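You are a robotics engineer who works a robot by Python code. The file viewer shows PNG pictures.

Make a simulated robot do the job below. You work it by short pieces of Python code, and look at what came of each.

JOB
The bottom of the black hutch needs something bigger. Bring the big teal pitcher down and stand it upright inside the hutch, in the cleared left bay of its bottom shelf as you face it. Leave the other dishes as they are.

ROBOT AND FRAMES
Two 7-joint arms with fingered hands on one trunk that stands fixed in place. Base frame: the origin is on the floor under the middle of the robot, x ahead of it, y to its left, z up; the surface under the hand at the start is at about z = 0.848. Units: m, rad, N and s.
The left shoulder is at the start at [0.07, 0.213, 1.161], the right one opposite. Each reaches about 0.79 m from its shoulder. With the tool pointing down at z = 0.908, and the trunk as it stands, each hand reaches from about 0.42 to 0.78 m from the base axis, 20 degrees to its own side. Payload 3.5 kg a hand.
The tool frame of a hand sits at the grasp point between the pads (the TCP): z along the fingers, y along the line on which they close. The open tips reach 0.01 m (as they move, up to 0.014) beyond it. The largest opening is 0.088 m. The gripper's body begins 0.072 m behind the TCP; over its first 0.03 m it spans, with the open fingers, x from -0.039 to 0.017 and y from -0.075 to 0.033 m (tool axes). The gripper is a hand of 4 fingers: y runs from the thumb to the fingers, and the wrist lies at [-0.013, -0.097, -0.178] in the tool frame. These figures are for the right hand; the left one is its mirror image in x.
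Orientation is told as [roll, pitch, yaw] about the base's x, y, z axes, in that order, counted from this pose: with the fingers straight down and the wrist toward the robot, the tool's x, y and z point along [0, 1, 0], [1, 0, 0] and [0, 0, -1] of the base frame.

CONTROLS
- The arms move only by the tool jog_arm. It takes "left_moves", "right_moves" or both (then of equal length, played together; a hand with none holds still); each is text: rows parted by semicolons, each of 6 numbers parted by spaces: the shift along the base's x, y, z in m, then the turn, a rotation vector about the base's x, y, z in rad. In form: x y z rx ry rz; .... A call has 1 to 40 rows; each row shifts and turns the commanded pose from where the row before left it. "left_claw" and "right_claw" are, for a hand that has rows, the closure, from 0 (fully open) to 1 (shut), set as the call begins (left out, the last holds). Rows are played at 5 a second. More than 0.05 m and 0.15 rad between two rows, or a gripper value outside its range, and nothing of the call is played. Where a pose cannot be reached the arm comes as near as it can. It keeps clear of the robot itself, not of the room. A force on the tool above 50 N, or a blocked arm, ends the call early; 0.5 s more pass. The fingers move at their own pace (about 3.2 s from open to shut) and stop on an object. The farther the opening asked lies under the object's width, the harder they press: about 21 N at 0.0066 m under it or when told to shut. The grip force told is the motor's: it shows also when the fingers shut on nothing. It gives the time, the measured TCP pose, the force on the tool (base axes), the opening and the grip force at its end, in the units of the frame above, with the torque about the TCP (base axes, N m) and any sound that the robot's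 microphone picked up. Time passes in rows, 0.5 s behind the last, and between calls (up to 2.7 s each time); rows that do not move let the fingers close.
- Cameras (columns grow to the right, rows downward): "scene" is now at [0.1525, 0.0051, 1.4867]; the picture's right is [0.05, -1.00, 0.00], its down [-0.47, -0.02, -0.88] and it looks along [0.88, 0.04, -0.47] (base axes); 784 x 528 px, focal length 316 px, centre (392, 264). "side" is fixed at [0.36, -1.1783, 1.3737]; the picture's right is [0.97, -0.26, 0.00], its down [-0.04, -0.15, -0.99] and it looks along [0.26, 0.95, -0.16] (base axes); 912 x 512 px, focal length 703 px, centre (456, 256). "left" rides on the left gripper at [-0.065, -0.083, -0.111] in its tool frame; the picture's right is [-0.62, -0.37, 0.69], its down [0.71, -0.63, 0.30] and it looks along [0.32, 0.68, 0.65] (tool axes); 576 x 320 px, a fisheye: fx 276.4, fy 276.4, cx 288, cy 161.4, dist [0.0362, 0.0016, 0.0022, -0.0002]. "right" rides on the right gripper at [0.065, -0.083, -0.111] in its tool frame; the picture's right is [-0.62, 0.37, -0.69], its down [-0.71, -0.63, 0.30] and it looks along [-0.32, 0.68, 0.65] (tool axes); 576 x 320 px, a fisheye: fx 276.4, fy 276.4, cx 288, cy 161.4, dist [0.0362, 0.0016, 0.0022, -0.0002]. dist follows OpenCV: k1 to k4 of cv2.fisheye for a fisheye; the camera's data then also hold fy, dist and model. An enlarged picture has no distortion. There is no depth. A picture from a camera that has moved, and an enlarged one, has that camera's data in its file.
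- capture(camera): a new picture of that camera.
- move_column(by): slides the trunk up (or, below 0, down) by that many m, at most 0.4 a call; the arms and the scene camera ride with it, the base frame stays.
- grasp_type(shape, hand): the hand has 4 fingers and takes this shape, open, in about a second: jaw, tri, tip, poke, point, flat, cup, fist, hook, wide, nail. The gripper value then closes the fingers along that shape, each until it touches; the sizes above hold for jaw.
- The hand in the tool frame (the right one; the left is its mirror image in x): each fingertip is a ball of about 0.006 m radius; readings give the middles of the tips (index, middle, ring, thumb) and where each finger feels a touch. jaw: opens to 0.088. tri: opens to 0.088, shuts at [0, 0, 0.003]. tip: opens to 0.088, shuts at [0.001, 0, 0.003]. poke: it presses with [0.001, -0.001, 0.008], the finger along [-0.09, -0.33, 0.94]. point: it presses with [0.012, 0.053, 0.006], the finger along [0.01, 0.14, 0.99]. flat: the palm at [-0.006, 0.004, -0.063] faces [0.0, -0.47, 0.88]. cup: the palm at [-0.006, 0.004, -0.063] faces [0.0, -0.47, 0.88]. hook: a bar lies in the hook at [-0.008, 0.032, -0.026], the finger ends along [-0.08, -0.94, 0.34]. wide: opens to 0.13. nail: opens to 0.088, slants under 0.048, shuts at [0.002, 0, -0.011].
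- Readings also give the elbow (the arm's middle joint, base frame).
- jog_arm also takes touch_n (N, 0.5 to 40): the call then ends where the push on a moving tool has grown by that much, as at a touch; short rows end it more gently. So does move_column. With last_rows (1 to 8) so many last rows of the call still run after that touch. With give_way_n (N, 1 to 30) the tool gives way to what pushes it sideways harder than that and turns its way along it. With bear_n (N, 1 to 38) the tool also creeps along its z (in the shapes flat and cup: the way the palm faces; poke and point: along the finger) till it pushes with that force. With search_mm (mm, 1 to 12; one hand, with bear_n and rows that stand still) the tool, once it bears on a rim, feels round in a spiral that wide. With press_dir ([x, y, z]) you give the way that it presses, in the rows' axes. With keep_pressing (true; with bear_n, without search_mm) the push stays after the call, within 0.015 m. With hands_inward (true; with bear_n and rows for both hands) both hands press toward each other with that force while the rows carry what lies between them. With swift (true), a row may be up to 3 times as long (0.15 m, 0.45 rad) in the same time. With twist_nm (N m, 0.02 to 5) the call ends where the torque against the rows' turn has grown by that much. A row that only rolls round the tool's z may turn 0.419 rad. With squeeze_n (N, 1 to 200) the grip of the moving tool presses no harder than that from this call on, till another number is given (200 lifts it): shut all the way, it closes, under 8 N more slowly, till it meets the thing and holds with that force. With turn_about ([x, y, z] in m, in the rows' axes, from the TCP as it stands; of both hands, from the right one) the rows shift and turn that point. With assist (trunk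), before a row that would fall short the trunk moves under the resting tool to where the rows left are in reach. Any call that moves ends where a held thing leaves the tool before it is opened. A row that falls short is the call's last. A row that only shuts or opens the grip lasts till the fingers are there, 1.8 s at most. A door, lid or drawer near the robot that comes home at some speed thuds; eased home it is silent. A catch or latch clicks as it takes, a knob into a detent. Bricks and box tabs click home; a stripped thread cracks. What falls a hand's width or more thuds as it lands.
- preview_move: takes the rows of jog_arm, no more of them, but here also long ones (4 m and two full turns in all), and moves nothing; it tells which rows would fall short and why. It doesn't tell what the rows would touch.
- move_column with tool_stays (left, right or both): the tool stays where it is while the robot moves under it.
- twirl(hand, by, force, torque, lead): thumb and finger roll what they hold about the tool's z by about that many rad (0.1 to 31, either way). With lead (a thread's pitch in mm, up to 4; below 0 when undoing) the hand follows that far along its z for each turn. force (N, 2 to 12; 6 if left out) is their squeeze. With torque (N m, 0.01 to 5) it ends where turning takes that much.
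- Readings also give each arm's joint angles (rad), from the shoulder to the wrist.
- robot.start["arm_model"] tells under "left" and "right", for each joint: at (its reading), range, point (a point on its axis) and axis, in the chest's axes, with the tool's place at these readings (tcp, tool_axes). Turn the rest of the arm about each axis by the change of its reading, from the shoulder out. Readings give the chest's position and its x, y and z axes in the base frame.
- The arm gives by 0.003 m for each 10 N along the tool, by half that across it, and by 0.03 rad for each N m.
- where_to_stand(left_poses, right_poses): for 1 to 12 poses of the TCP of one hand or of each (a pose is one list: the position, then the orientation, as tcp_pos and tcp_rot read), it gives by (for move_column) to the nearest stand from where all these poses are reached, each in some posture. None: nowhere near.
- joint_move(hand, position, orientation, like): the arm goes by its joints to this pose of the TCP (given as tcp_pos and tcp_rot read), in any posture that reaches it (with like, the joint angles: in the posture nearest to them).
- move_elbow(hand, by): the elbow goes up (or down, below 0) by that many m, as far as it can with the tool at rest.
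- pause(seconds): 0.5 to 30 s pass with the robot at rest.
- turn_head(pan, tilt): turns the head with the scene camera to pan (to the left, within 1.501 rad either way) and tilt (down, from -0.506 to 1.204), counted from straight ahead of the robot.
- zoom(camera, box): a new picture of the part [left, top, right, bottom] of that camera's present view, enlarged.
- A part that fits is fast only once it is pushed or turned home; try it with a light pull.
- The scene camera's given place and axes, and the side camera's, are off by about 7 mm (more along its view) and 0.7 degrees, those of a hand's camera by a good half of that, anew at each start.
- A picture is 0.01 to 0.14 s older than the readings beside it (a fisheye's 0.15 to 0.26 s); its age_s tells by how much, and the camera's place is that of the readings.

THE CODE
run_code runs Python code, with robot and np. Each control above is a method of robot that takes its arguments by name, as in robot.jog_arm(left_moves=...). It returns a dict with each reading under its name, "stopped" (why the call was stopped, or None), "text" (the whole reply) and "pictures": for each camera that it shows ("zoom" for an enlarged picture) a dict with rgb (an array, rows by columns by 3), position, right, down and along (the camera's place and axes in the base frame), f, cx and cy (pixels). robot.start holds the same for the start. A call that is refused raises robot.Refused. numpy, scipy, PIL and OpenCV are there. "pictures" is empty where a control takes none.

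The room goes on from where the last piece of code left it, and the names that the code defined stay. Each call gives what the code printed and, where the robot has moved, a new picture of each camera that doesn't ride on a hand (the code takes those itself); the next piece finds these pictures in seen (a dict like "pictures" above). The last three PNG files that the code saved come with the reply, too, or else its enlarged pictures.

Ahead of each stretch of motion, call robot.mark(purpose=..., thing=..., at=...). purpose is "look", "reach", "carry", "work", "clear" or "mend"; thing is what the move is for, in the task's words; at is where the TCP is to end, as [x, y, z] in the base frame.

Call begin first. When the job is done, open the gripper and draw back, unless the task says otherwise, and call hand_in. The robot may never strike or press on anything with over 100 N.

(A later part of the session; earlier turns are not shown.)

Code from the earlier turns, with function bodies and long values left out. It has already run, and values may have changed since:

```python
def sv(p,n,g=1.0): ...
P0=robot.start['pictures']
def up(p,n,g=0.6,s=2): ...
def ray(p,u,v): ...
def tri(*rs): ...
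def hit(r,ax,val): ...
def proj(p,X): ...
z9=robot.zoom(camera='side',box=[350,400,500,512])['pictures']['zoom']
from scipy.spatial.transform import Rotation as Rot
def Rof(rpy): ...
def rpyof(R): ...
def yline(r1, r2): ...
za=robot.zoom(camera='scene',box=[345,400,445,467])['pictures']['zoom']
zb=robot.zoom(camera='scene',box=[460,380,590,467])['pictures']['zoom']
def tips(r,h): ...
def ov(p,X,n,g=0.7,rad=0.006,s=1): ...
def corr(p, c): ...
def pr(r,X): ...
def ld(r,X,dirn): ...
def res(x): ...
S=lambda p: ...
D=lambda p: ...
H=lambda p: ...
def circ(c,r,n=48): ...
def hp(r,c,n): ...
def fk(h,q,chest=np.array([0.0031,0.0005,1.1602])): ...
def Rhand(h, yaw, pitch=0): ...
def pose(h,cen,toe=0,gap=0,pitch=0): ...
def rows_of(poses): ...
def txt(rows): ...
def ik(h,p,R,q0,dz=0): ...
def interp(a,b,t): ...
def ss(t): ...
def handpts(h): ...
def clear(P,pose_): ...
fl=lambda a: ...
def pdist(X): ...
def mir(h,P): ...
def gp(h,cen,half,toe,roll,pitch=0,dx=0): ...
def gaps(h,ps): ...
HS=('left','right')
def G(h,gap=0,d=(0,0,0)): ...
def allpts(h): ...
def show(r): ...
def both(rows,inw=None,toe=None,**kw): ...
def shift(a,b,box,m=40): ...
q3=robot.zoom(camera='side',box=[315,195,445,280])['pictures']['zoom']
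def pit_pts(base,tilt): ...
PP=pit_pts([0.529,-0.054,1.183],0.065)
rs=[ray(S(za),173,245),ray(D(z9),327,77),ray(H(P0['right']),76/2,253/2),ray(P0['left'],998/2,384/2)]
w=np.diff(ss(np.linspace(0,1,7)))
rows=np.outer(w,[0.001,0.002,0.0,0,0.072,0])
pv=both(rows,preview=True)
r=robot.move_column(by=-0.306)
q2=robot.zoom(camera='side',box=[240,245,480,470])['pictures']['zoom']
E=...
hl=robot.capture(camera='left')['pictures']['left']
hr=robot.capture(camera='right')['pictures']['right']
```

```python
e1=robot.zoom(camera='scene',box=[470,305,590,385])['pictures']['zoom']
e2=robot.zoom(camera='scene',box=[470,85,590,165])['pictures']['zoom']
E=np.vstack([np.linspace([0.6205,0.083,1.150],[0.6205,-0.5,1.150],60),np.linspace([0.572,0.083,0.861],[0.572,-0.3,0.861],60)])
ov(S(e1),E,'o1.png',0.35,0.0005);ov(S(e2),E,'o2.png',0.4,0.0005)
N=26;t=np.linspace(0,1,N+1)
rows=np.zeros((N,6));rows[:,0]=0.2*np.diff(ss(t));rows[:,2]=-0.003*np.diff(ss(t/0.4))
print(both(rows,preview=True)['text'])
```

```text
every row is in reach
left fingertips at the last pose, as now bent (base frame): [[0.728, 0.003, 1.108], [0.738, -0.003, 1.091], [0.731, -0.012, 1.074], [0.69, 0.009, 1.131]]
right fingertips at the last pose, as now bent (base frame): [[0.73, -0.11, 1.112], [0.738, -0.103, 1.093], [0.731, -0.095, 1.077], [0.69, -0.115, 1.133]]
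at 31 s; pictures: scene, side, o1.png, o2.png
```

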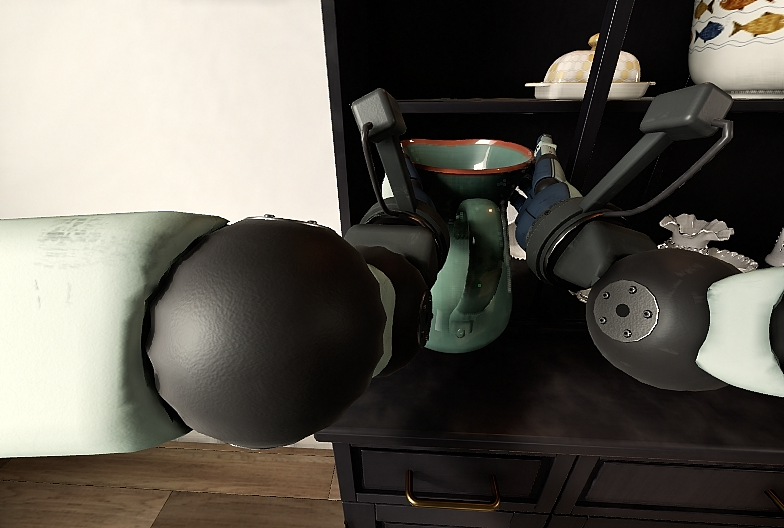

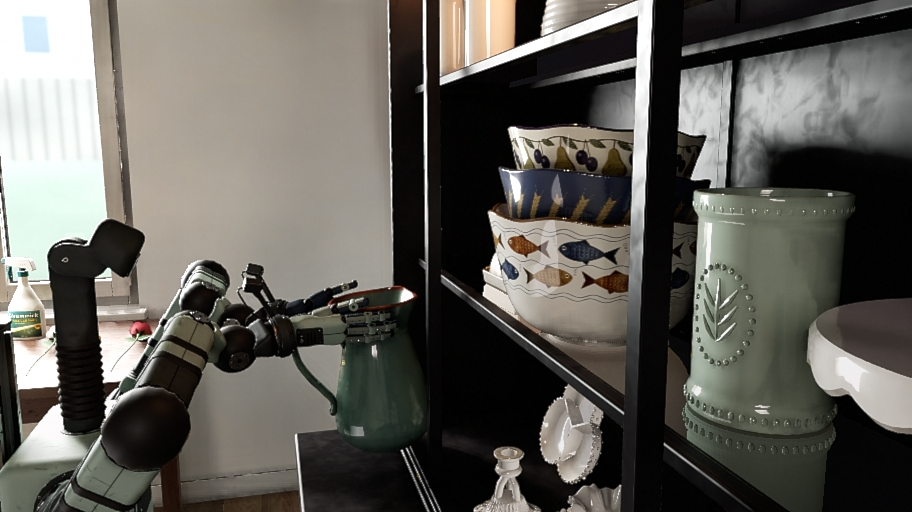

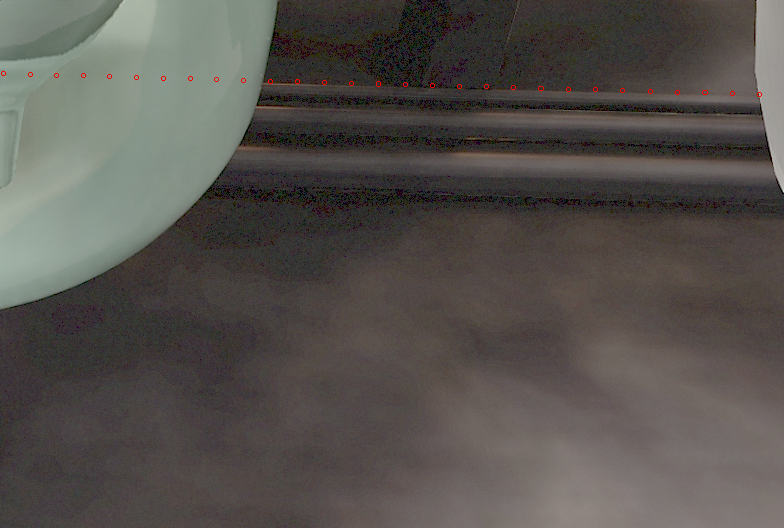

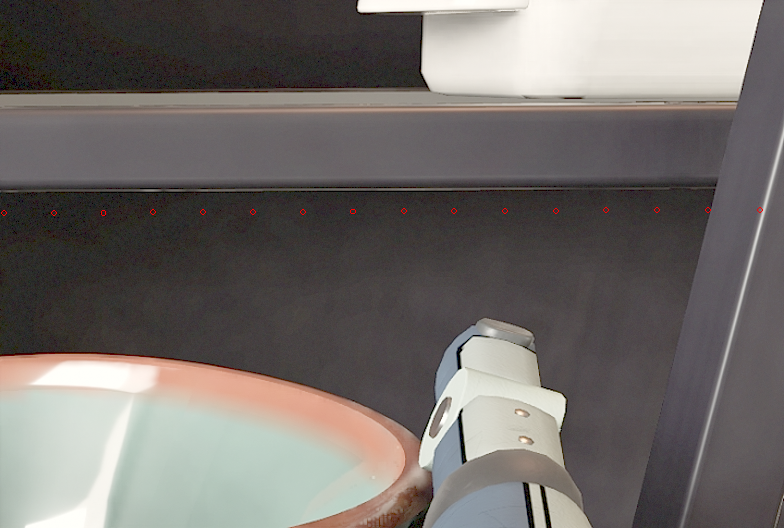

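```python
rows=np.zeros((N,6));rows[:,0]=0.2*np.diff(ss(t));rows[:,2]=-0.0015*np.diff(ss(t/0.4));rows[:,4]=0.012*np.diff(ss(t))
robot.mark(purpose='carry',thing='big teal pitcher',at=[0.677,-0.058,1.11])
r=both(rows);show(r)
for h in HS: print(tips(r,h))
q1=robot.zoom(camera='scene',box=[340,90,600,340])['pictures']['zoom']
q2=robot.zoom(camera='side',box=[370,260,630,490])['pictures']['zoom']
PP=pit_pts([0.722,-0.052,0.871],0.015)
ov(S(q1),PP,'o1.png',0.45,0.0005);ov(D(q2),PP,'o2.png',0.5,0.0005)
```

```text
t 37.0 stopped None
left [0.6778, -0.0464, 1.12] [-1.897, 0.208, 0.609] F [0.9, 16.1, -5.3] T [-0.02, 0.21, 0.74] elbow [0.2925, 0.237, 1.0507] q [2.314, 0.178, 1.258, 1.234, 0.492, 0.541, 1.145]
  tips [[-0.0087, 0.08, -0.0195], [0.0087, 0.0893, -0.0164], [0.0283, 0.0823, -0.0199], [-0.0342, 0.0473, -0.0387]]
right [0.6775, -0.0594, 1.1204] [1.892, 0.217, -0.611] F [0.4, -16.6, -8.7] T [0.05, 0.29, -0.71] elbow [0.2874, -0.3319, 1.0169] q [2.224, 0.511, 1.422, 1.422, 0.463, 0.518, 0.897]
  tips [[0.01, 0.0804, -0.0211], [-0.0098, 0.0891, -0.0174], [-0.0278, 0.0812, -0.0197], [0.034, 0.0473, -0.0397]]
left_grasp_force 0.1
left_touch [[-0.0096, 0.0787, -0.0181], None, [0.029, 0.0663, -0.0279], None]
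right_grasp_force 0.1
right_touch [[0.0094, 0.0678, -0.0296], None, [-0.0289, 0.0697, -0.0276], None]
trunk travel left (down, up) [-0.418, 0.422]
chest position [0.0049, -0.0014, 0.8557]
chest axes [[1.0, 0.0, -0.0059], [0.0, 1.0, 0.0007], [0.0059, -0.0007, 1.0]]
head pan, tilt [0.049, 0.485]
[[0.7302 0.0161 1.1054]
 [0.7399 0.0124 1.0884]
 [0.7326 0.0038 1.0705]
 [0.6919 0.0215 1.1298]]
[[ 0.729  -0.1238  1.1059]
 [ 0.7385 -0.1185  1.0868]
 [ 0.731  -0.109   1.0711]
 [ 0.691  -0.128   1.1295]]
at 37 s; pictures: scene, side, o1.png, o2.png
```

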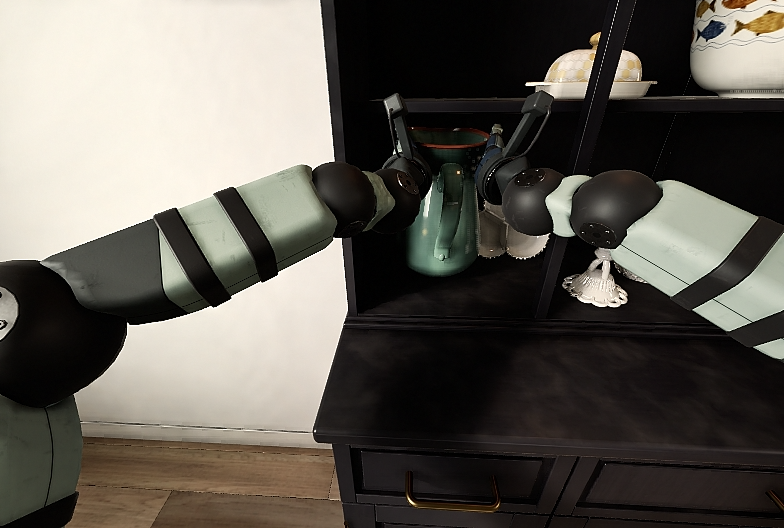

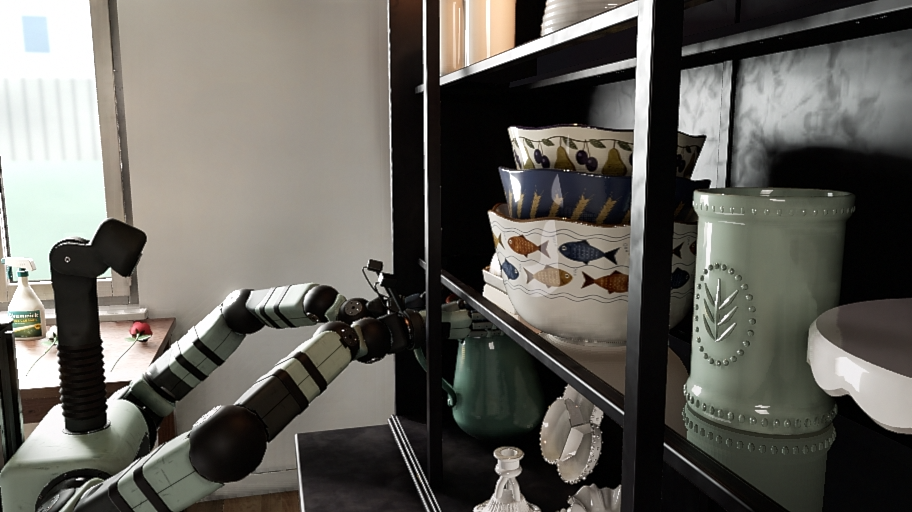

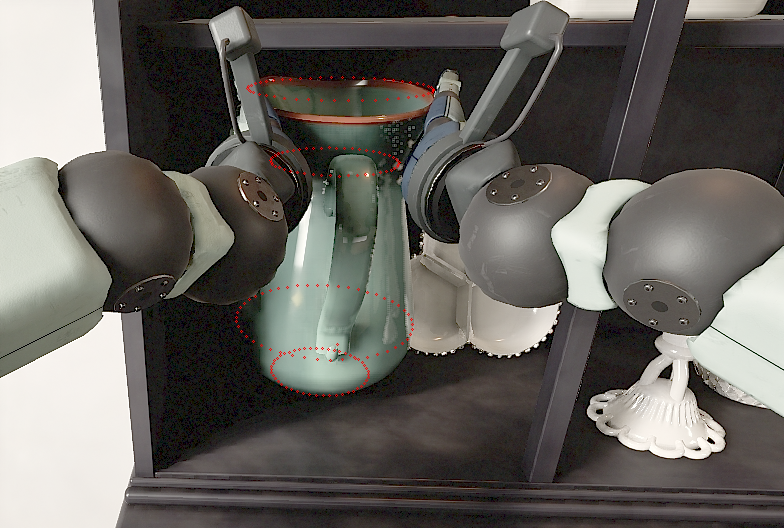

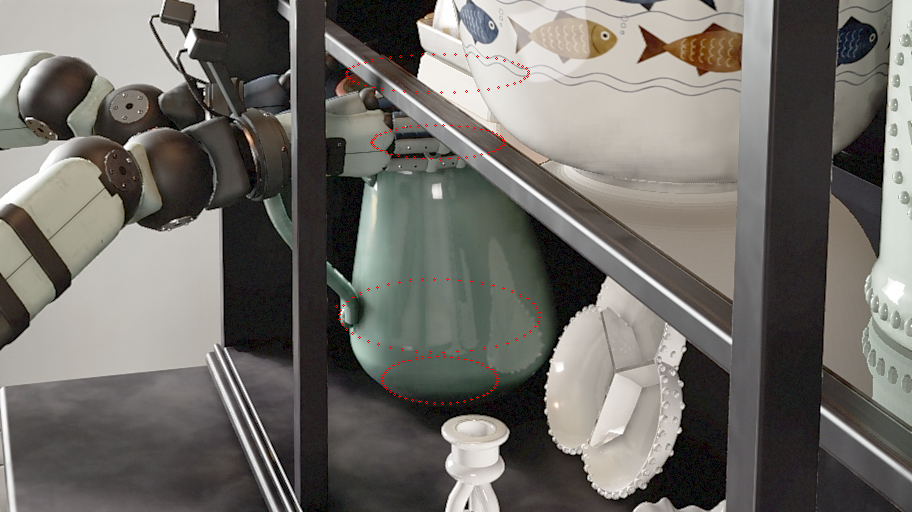

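```python
n=20;rows=np.zeros((n,6))
rows[:7,4]=0.075*np.diff(ss(np.linspace(0,1,8)))
rows[:,2]=-np.r_[0,0,0,0.0003,0.0006,0.001,np.full(n-6,0.0013)]
r=both(rows,touch_n=4.5);show(r)
for h in HS: print(tips(r,h))
q1=robot.zoom(camera='scene',box=[340,90,600,340])['pictures']['zoom']
q2=robot.zoom(camera='side',box=[370,260,630,490])['pictures']['zoom']
PP=pit_pts([0.718,-0.052,0.861],0.0)
ov(S(q1),PP,'o1.png',0.45,0.0005);ov(D(q2),PP,'o2.png',0.5,0.0005)
```

```text
t 40.1 stopped stopped in row 12 (right hand): the force on the tool changed by as much as was asked; the commanded pose now lies on the row's line, as far along as the tool got
left [0.6778, -0.0424, 1.1126] [-1.849, 0.266, 0.641] F [0.5, 6.2, -1.7] T [0.04, 0.02, 0.32] elbow [0.2898, 0.2357, 1.0513] q [2.323, 0.171, 1.288, 1.218, 0.599, 0.496, 1.189]
  tips [[-0.0088, 0.0757, -0.017], [0.0087, 0.0893, -0.0164], [0.0281, 0.0813, -0.0214], [-0.0342, 0.0473, -0.0387]]
right [0.678, -0.0656, 1.1138] [1.848, 0.267, -0.642] F [1.8, -8.0, -1.8] T [-0.15, 0.03, -0.3] elbow [0.2871, -0.3294, 1.0224] q [2.244, 0.501, 1.435, 1.401, 0.571, 0.483, 0.951]
  tips [[0.0103, 0.0759, -0.0149], [-0.0098, 0.0891, -0.0174], [-0.0277, 0.0784, -0.0139], [0.034, 0.0473, -0.0397]]
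left_grasp_force 0.0
left_touch [[-0.0097, 0.0739, -0.0134], None, None, None]
right_grasp_force 0.1
right_touch [[0.0106, 0.0637, -0.0243], None, [-0.0287, 0.074, -0.0136], None]
trunk travel left (down, up) [-0.419, 0.421]
chest position [0.0034, -0.0016, 0.8537]
chest axes [[1.0, 0.0, -0.0045], [0.0, 1.0, 0.0008], [0.0045, -0.0008, 1.0]]
head pan, tilt [0.049, 0.485]
stopped in row 12 (right hand) the force on the tool changed by as much as was asked; the commanded pose now lies on the row's line, as far along as the tool got
[[0.7259 0.0169 1.0964]
 [0.7361 0.0178 1.0767]
 [0.726  0.0096 1.0595]
 [0.6912 0.0257 1.1216]]
[[ 0.7276 -0.1241  1.0994]
 [ 0.7354 -0.1261  1.0766]
 [ 0.7287 -0.1107  1.0637]
 [ 0.6907 -0.1344  1.1224]]
at 40 s; pictures: scene, side, o1.png, o2.png
```

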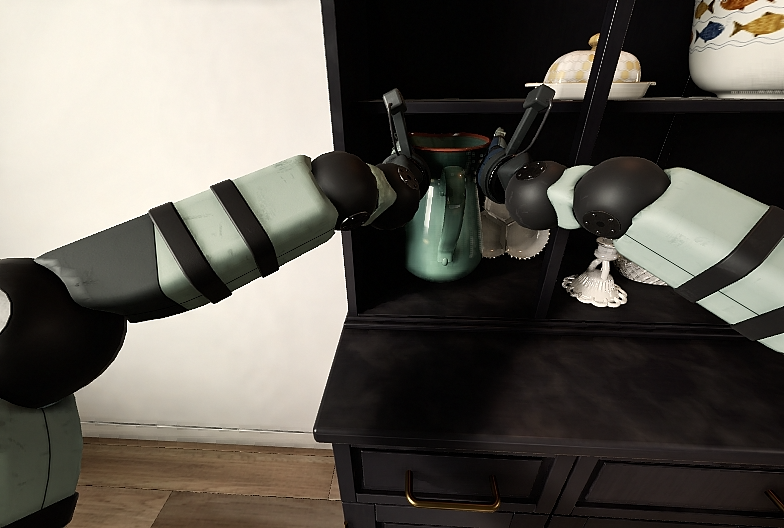

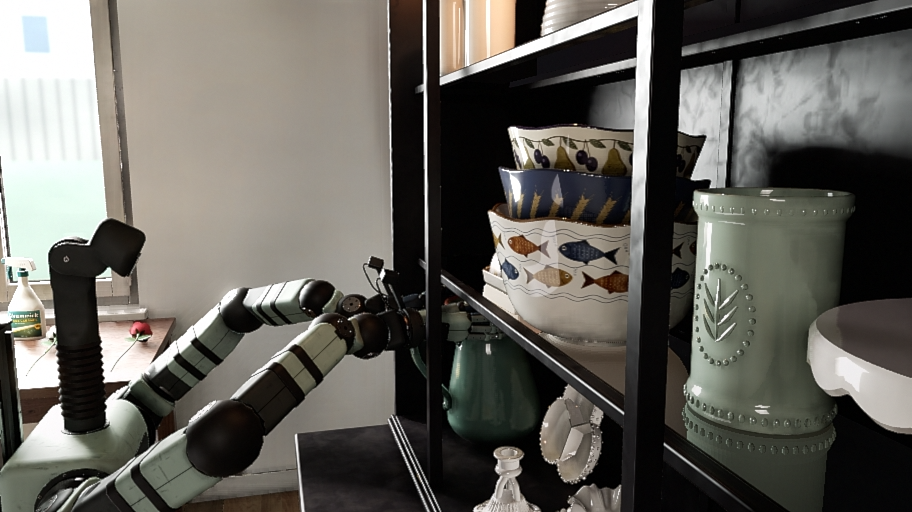

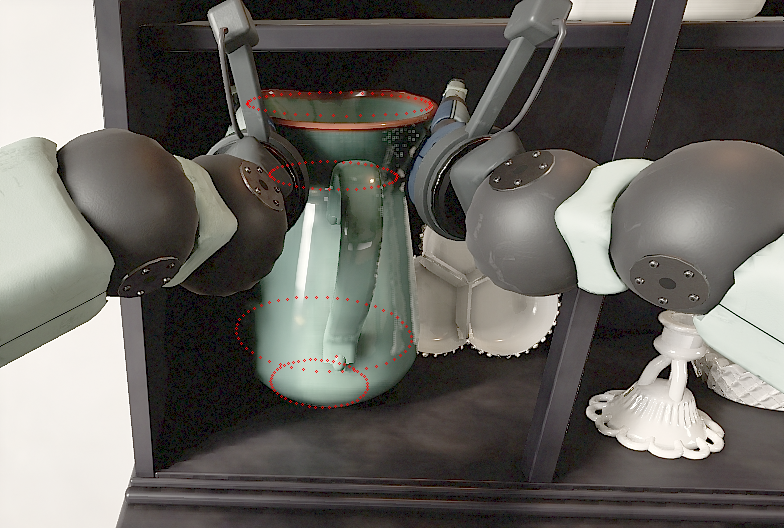

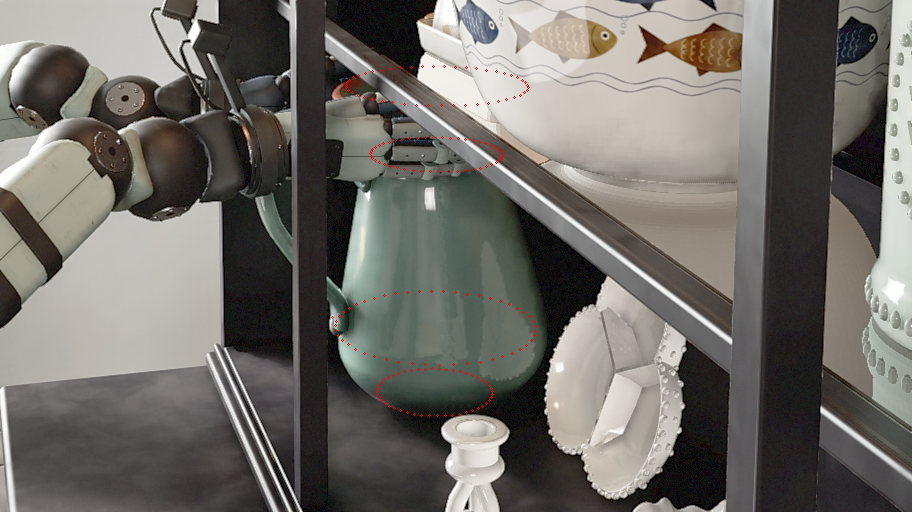

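```python
def cp(r,h): return np.array(r[h+'_tcp_pos']),Rof(r[h+'_tcp_rot'])
ok=True
for h,sg in(('left',1),('right',-1)):
    p,R=cp(r,h);c_=clear(allpts(h),(p+[0.010,sg*0.015,-0.003],R));print(h,c_);ok&=c_[1]>0.008
if ok:
    n=12;t=np.linspace(0,1,n+1);rows=np.zeros((n,6))
    rows[:,0]=0.010*np.diff(ss(t/0.55));rows[:,2]=-0.003*np.diff(ss(t/0.55))
    w=np.diff(ss((t-0.35)/0.65))
    robot.mark(purpose='clear',thing='big teal pitcher',at=[0.688,-0.081,1.111])
    r=both(rows,-0.015*w,-0.03*w);show(r)
    for h in HS: print(tips(r,h),clear(allpts(h),cp(r,h)))
    q1=robot.zoom(camera='scene',box=[340,90,600,340])['pictures']['zoom']
    q2=robot.zoom(camera='side',box=[370,260,630,490])['pictures']['zoom']
    PP=pit_pts([0.724,-0.054,0.861],0.0)
    ov(S(q1),PP,'o1.png',0.45,0.0005);ov(D(q2),PP,'o2.png',0.5,0.0005)
```

```text
left ('mid', 0.0224)
right ('mid', 0.0212)
t 43.0 stopped None
left [0.6855, -0.0309, 1.1118] [-1.853, 0.271, 0.648] F [0.0, 0.3, -0.4] T [-0.01, -0.01, -0.01] elbow [0.294, 0.2398, 1.0472] q [2.311, 0.183, 1.272, 1.201, 0.574, 0.483, 1.173]
  tips [[-0.0098, 0.0812, -0.0211], [0.0087, 0.0893, -0.0164], [0.0279, 0.0813, -0.0203], [-0.0342, 0.0473, -0.0387]]
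right [0.6858, -0.0745, 1.1119] [1.85, 0.264, -0.65] F [-0.6, -0.2, -0.3] T [0.01, 0.02, -0.04] elbow [0.2871, -0.3293, 1.0194] q [2.232, 0.508, 1.419, 1.377, 0.538, 0.469, 0.927]
  tips [[0.0099, 0.0812, -0.0214], [-0.0098, 0.0891, -0.0174], [-0.0267, 0.0819, -0.0196], [0.034, 0.0473, -0.0397]]
left_grasp_force 0.1
right_grasp_force 0.0
trunk travel left (down, up) [-0.419, 0.421]
chest position [0.0026, -0.0006, 0.8551]
chest axes [[1.0, 0.0001, -0.0037], [-0.0001, 1.0, 0.0005], [0.0037, -0.0005, 1.0]]
head pan, tilt [0.049, 0.485]
[[0.7348 0.0352 1.0935]
 [0.7433 0.0296 1.0754]
 [0.7339 0.0205 1.0588]
 [0.6984 0.0374 1.1204]] ('mid', 0.0206)
[[ 0.7349 -0.1411  1.0942]
 [ 0.7428 -0.1355  1.0749]
 [ 0.7353 -0.1266  1.0605]
 [ 0.6979 -0.1434  1.1205]] ('mid', 0.02)
at 43 s; pictures: scene, side, o1.png, o2.png
```

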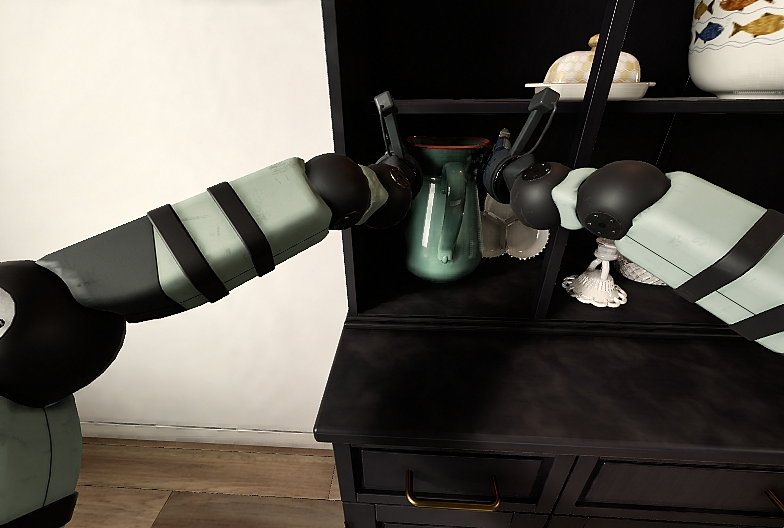

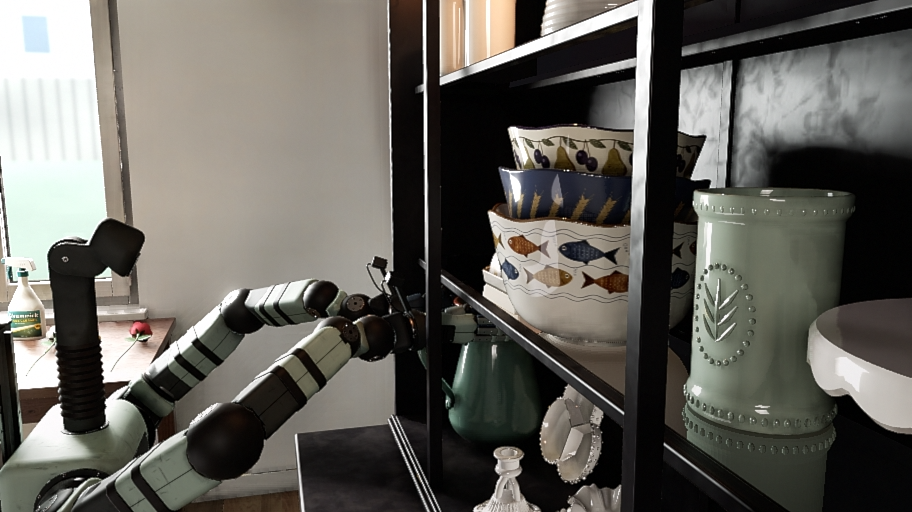

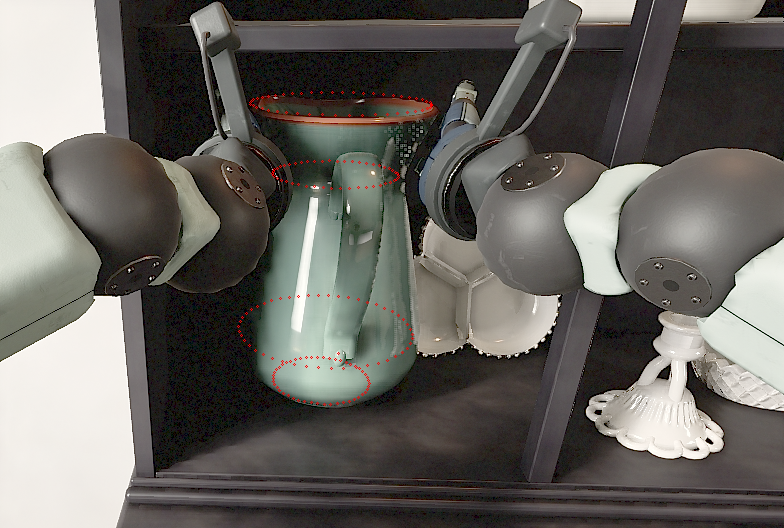

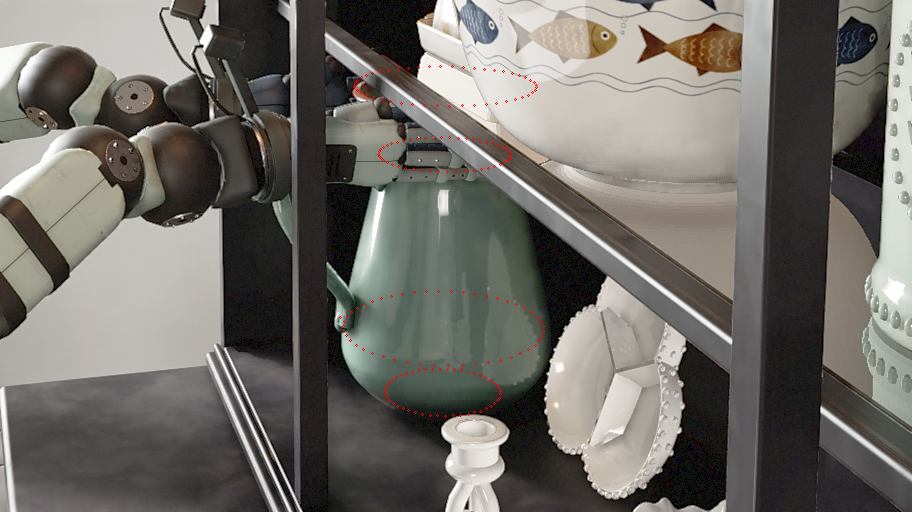

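```python
n=14;t=np.linspace(0,1,n+1);rows=np.zeros((n,6))
rows[:,0]=-0.215*np.diff(ss(t));rows[:,2]=-0.005*np.diff(ss(t))
out=-0.025*np.diff(ss((t-0.35)/0.65))
pv=both(rows,out,preview=True);print(pv['text'])
if 'every row' in pv['text']:
    robot.mark(purpose='clear',thing='big teal pitcher',at=[0.471,-0.1,1.107])
    r=both(rows,out);show(r)
    q1=robot.zoom(camera='scene',box=[340,90,600,340])['pictures']['zoom'];sv(q1,'q1.png',0.5)
    q2=robot.zoom(camera='side',box=[370,260,630,490])['pictures']['zoom'];sv(q2,'q2.png',0.5)
    sd=robot.capture(camera='side')['pictures']['side']
    for nme,b in dict(dish=(555,395,602,482),candle=(490,447,528,495),butter=(484,282,505,310),bowls=(520,130,630,320)).items(): print(nme,shift(P0['side'],sd,b,8))
```

```text
every row is in reach
left fingertips at the last pose, as now bent (base frame): [[0.52, 0.06, 1.088], [0.529, 0.054, 1.07], [0.52, 0.045, 1.053], [0.483, 0.062, 1.114]]
right fingertips at the last pose, as now bent (base frame): [[0.52, -0.166, 1.091], [0.528, -0.161, 1.072], [0.521, -0.151, 1.056], [0.484, -0.169, 1.116]]
t 46.3 stopped None
left [0.4708, -0.0057, 1.1049] [-1.853, 0.271, 0.648] F [0.0, 0.9, 0.7] T [0.0, 0.0, 0.0] elbow [0.1982, 0.3004, 1.1096] q [2.684, 0.396, 1.478, 2.058, 1.272, 0.562, 1.929]
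  tips [[-0.0098, 0.0812, -0.0211], [0.0087, 0.0893, -0.0164], [0.0274, 0.0817, -0.0218], [-0.0342, 0.0473, -0.0387]]
right [0.4694, -0.0997, 1.1091] [1.85, 0.264, -0.65] F [0.0, -0.2, -0.3] T [0.03, 0.03, 0.03] elbow [0.1873, -0.4049, 1.0473] q [2.576, 0.805, 1.606, 2.199, 1.215, 0.529, 1.609]
  tips [[0.0102, 0.0808, -0.0199], [-0.0098, 0.0891, -0.0174], [-0.0273, 0.0821, -0.0198], [0.034, 0.0473, -0.0397]]
left_grasp_force 0.0
right_grasp_force 0.1
trunk travel left (down, up) [-0.419, 0.421]
chest position [0.0023, 0.0004, 0.8564]
chest axes [[1.0, 0.0, -0.0022], [0.0, 1.0, 0.0005], [0.0022, -0.0005, 1.0]]
head pan, tilt [0.049, 0.485]
dish (np.float64(0.24), np.float64(0.2), 0.75)
candle (np.float64(0.02), np.float64(0.03), 0.99)
butter (np.float64(0.04), np.float64(0.03), 0.99)
bowls (np.float64(0.07), np.float64(0.01), 0.98)
at 46 s; pictures: scene, side, q1.png, q2.png
```

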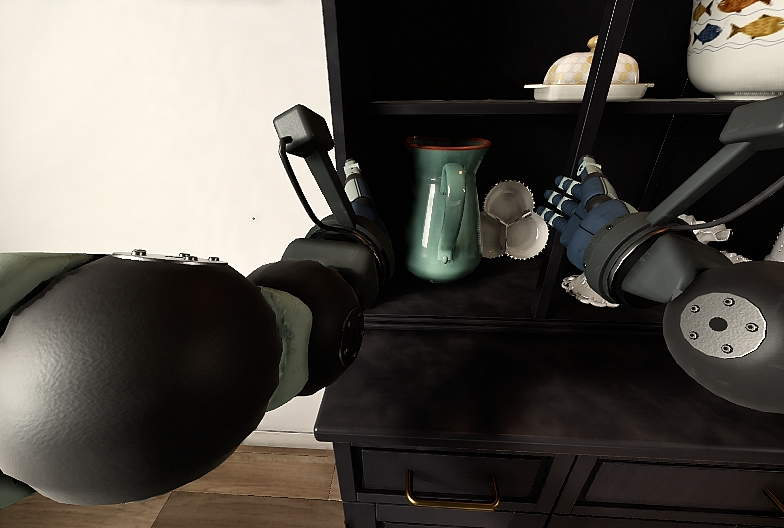

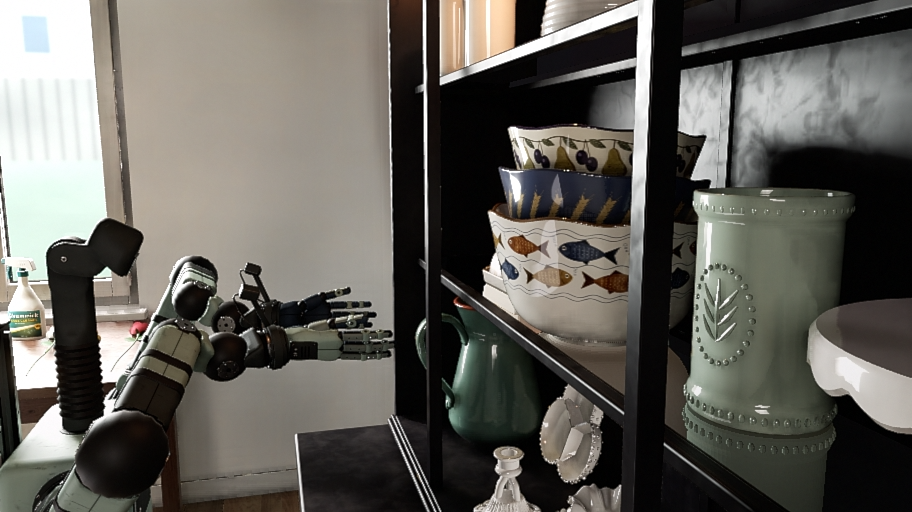

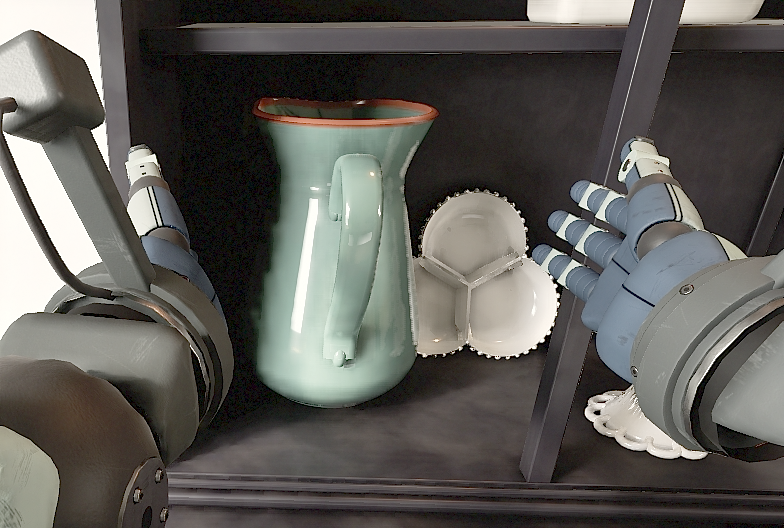

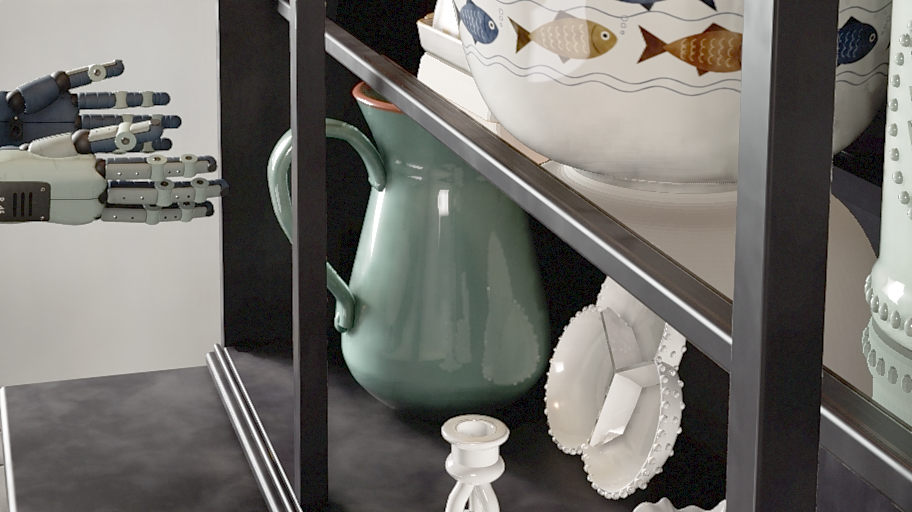

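Request:
hand_in()

```text
Handed in.
```

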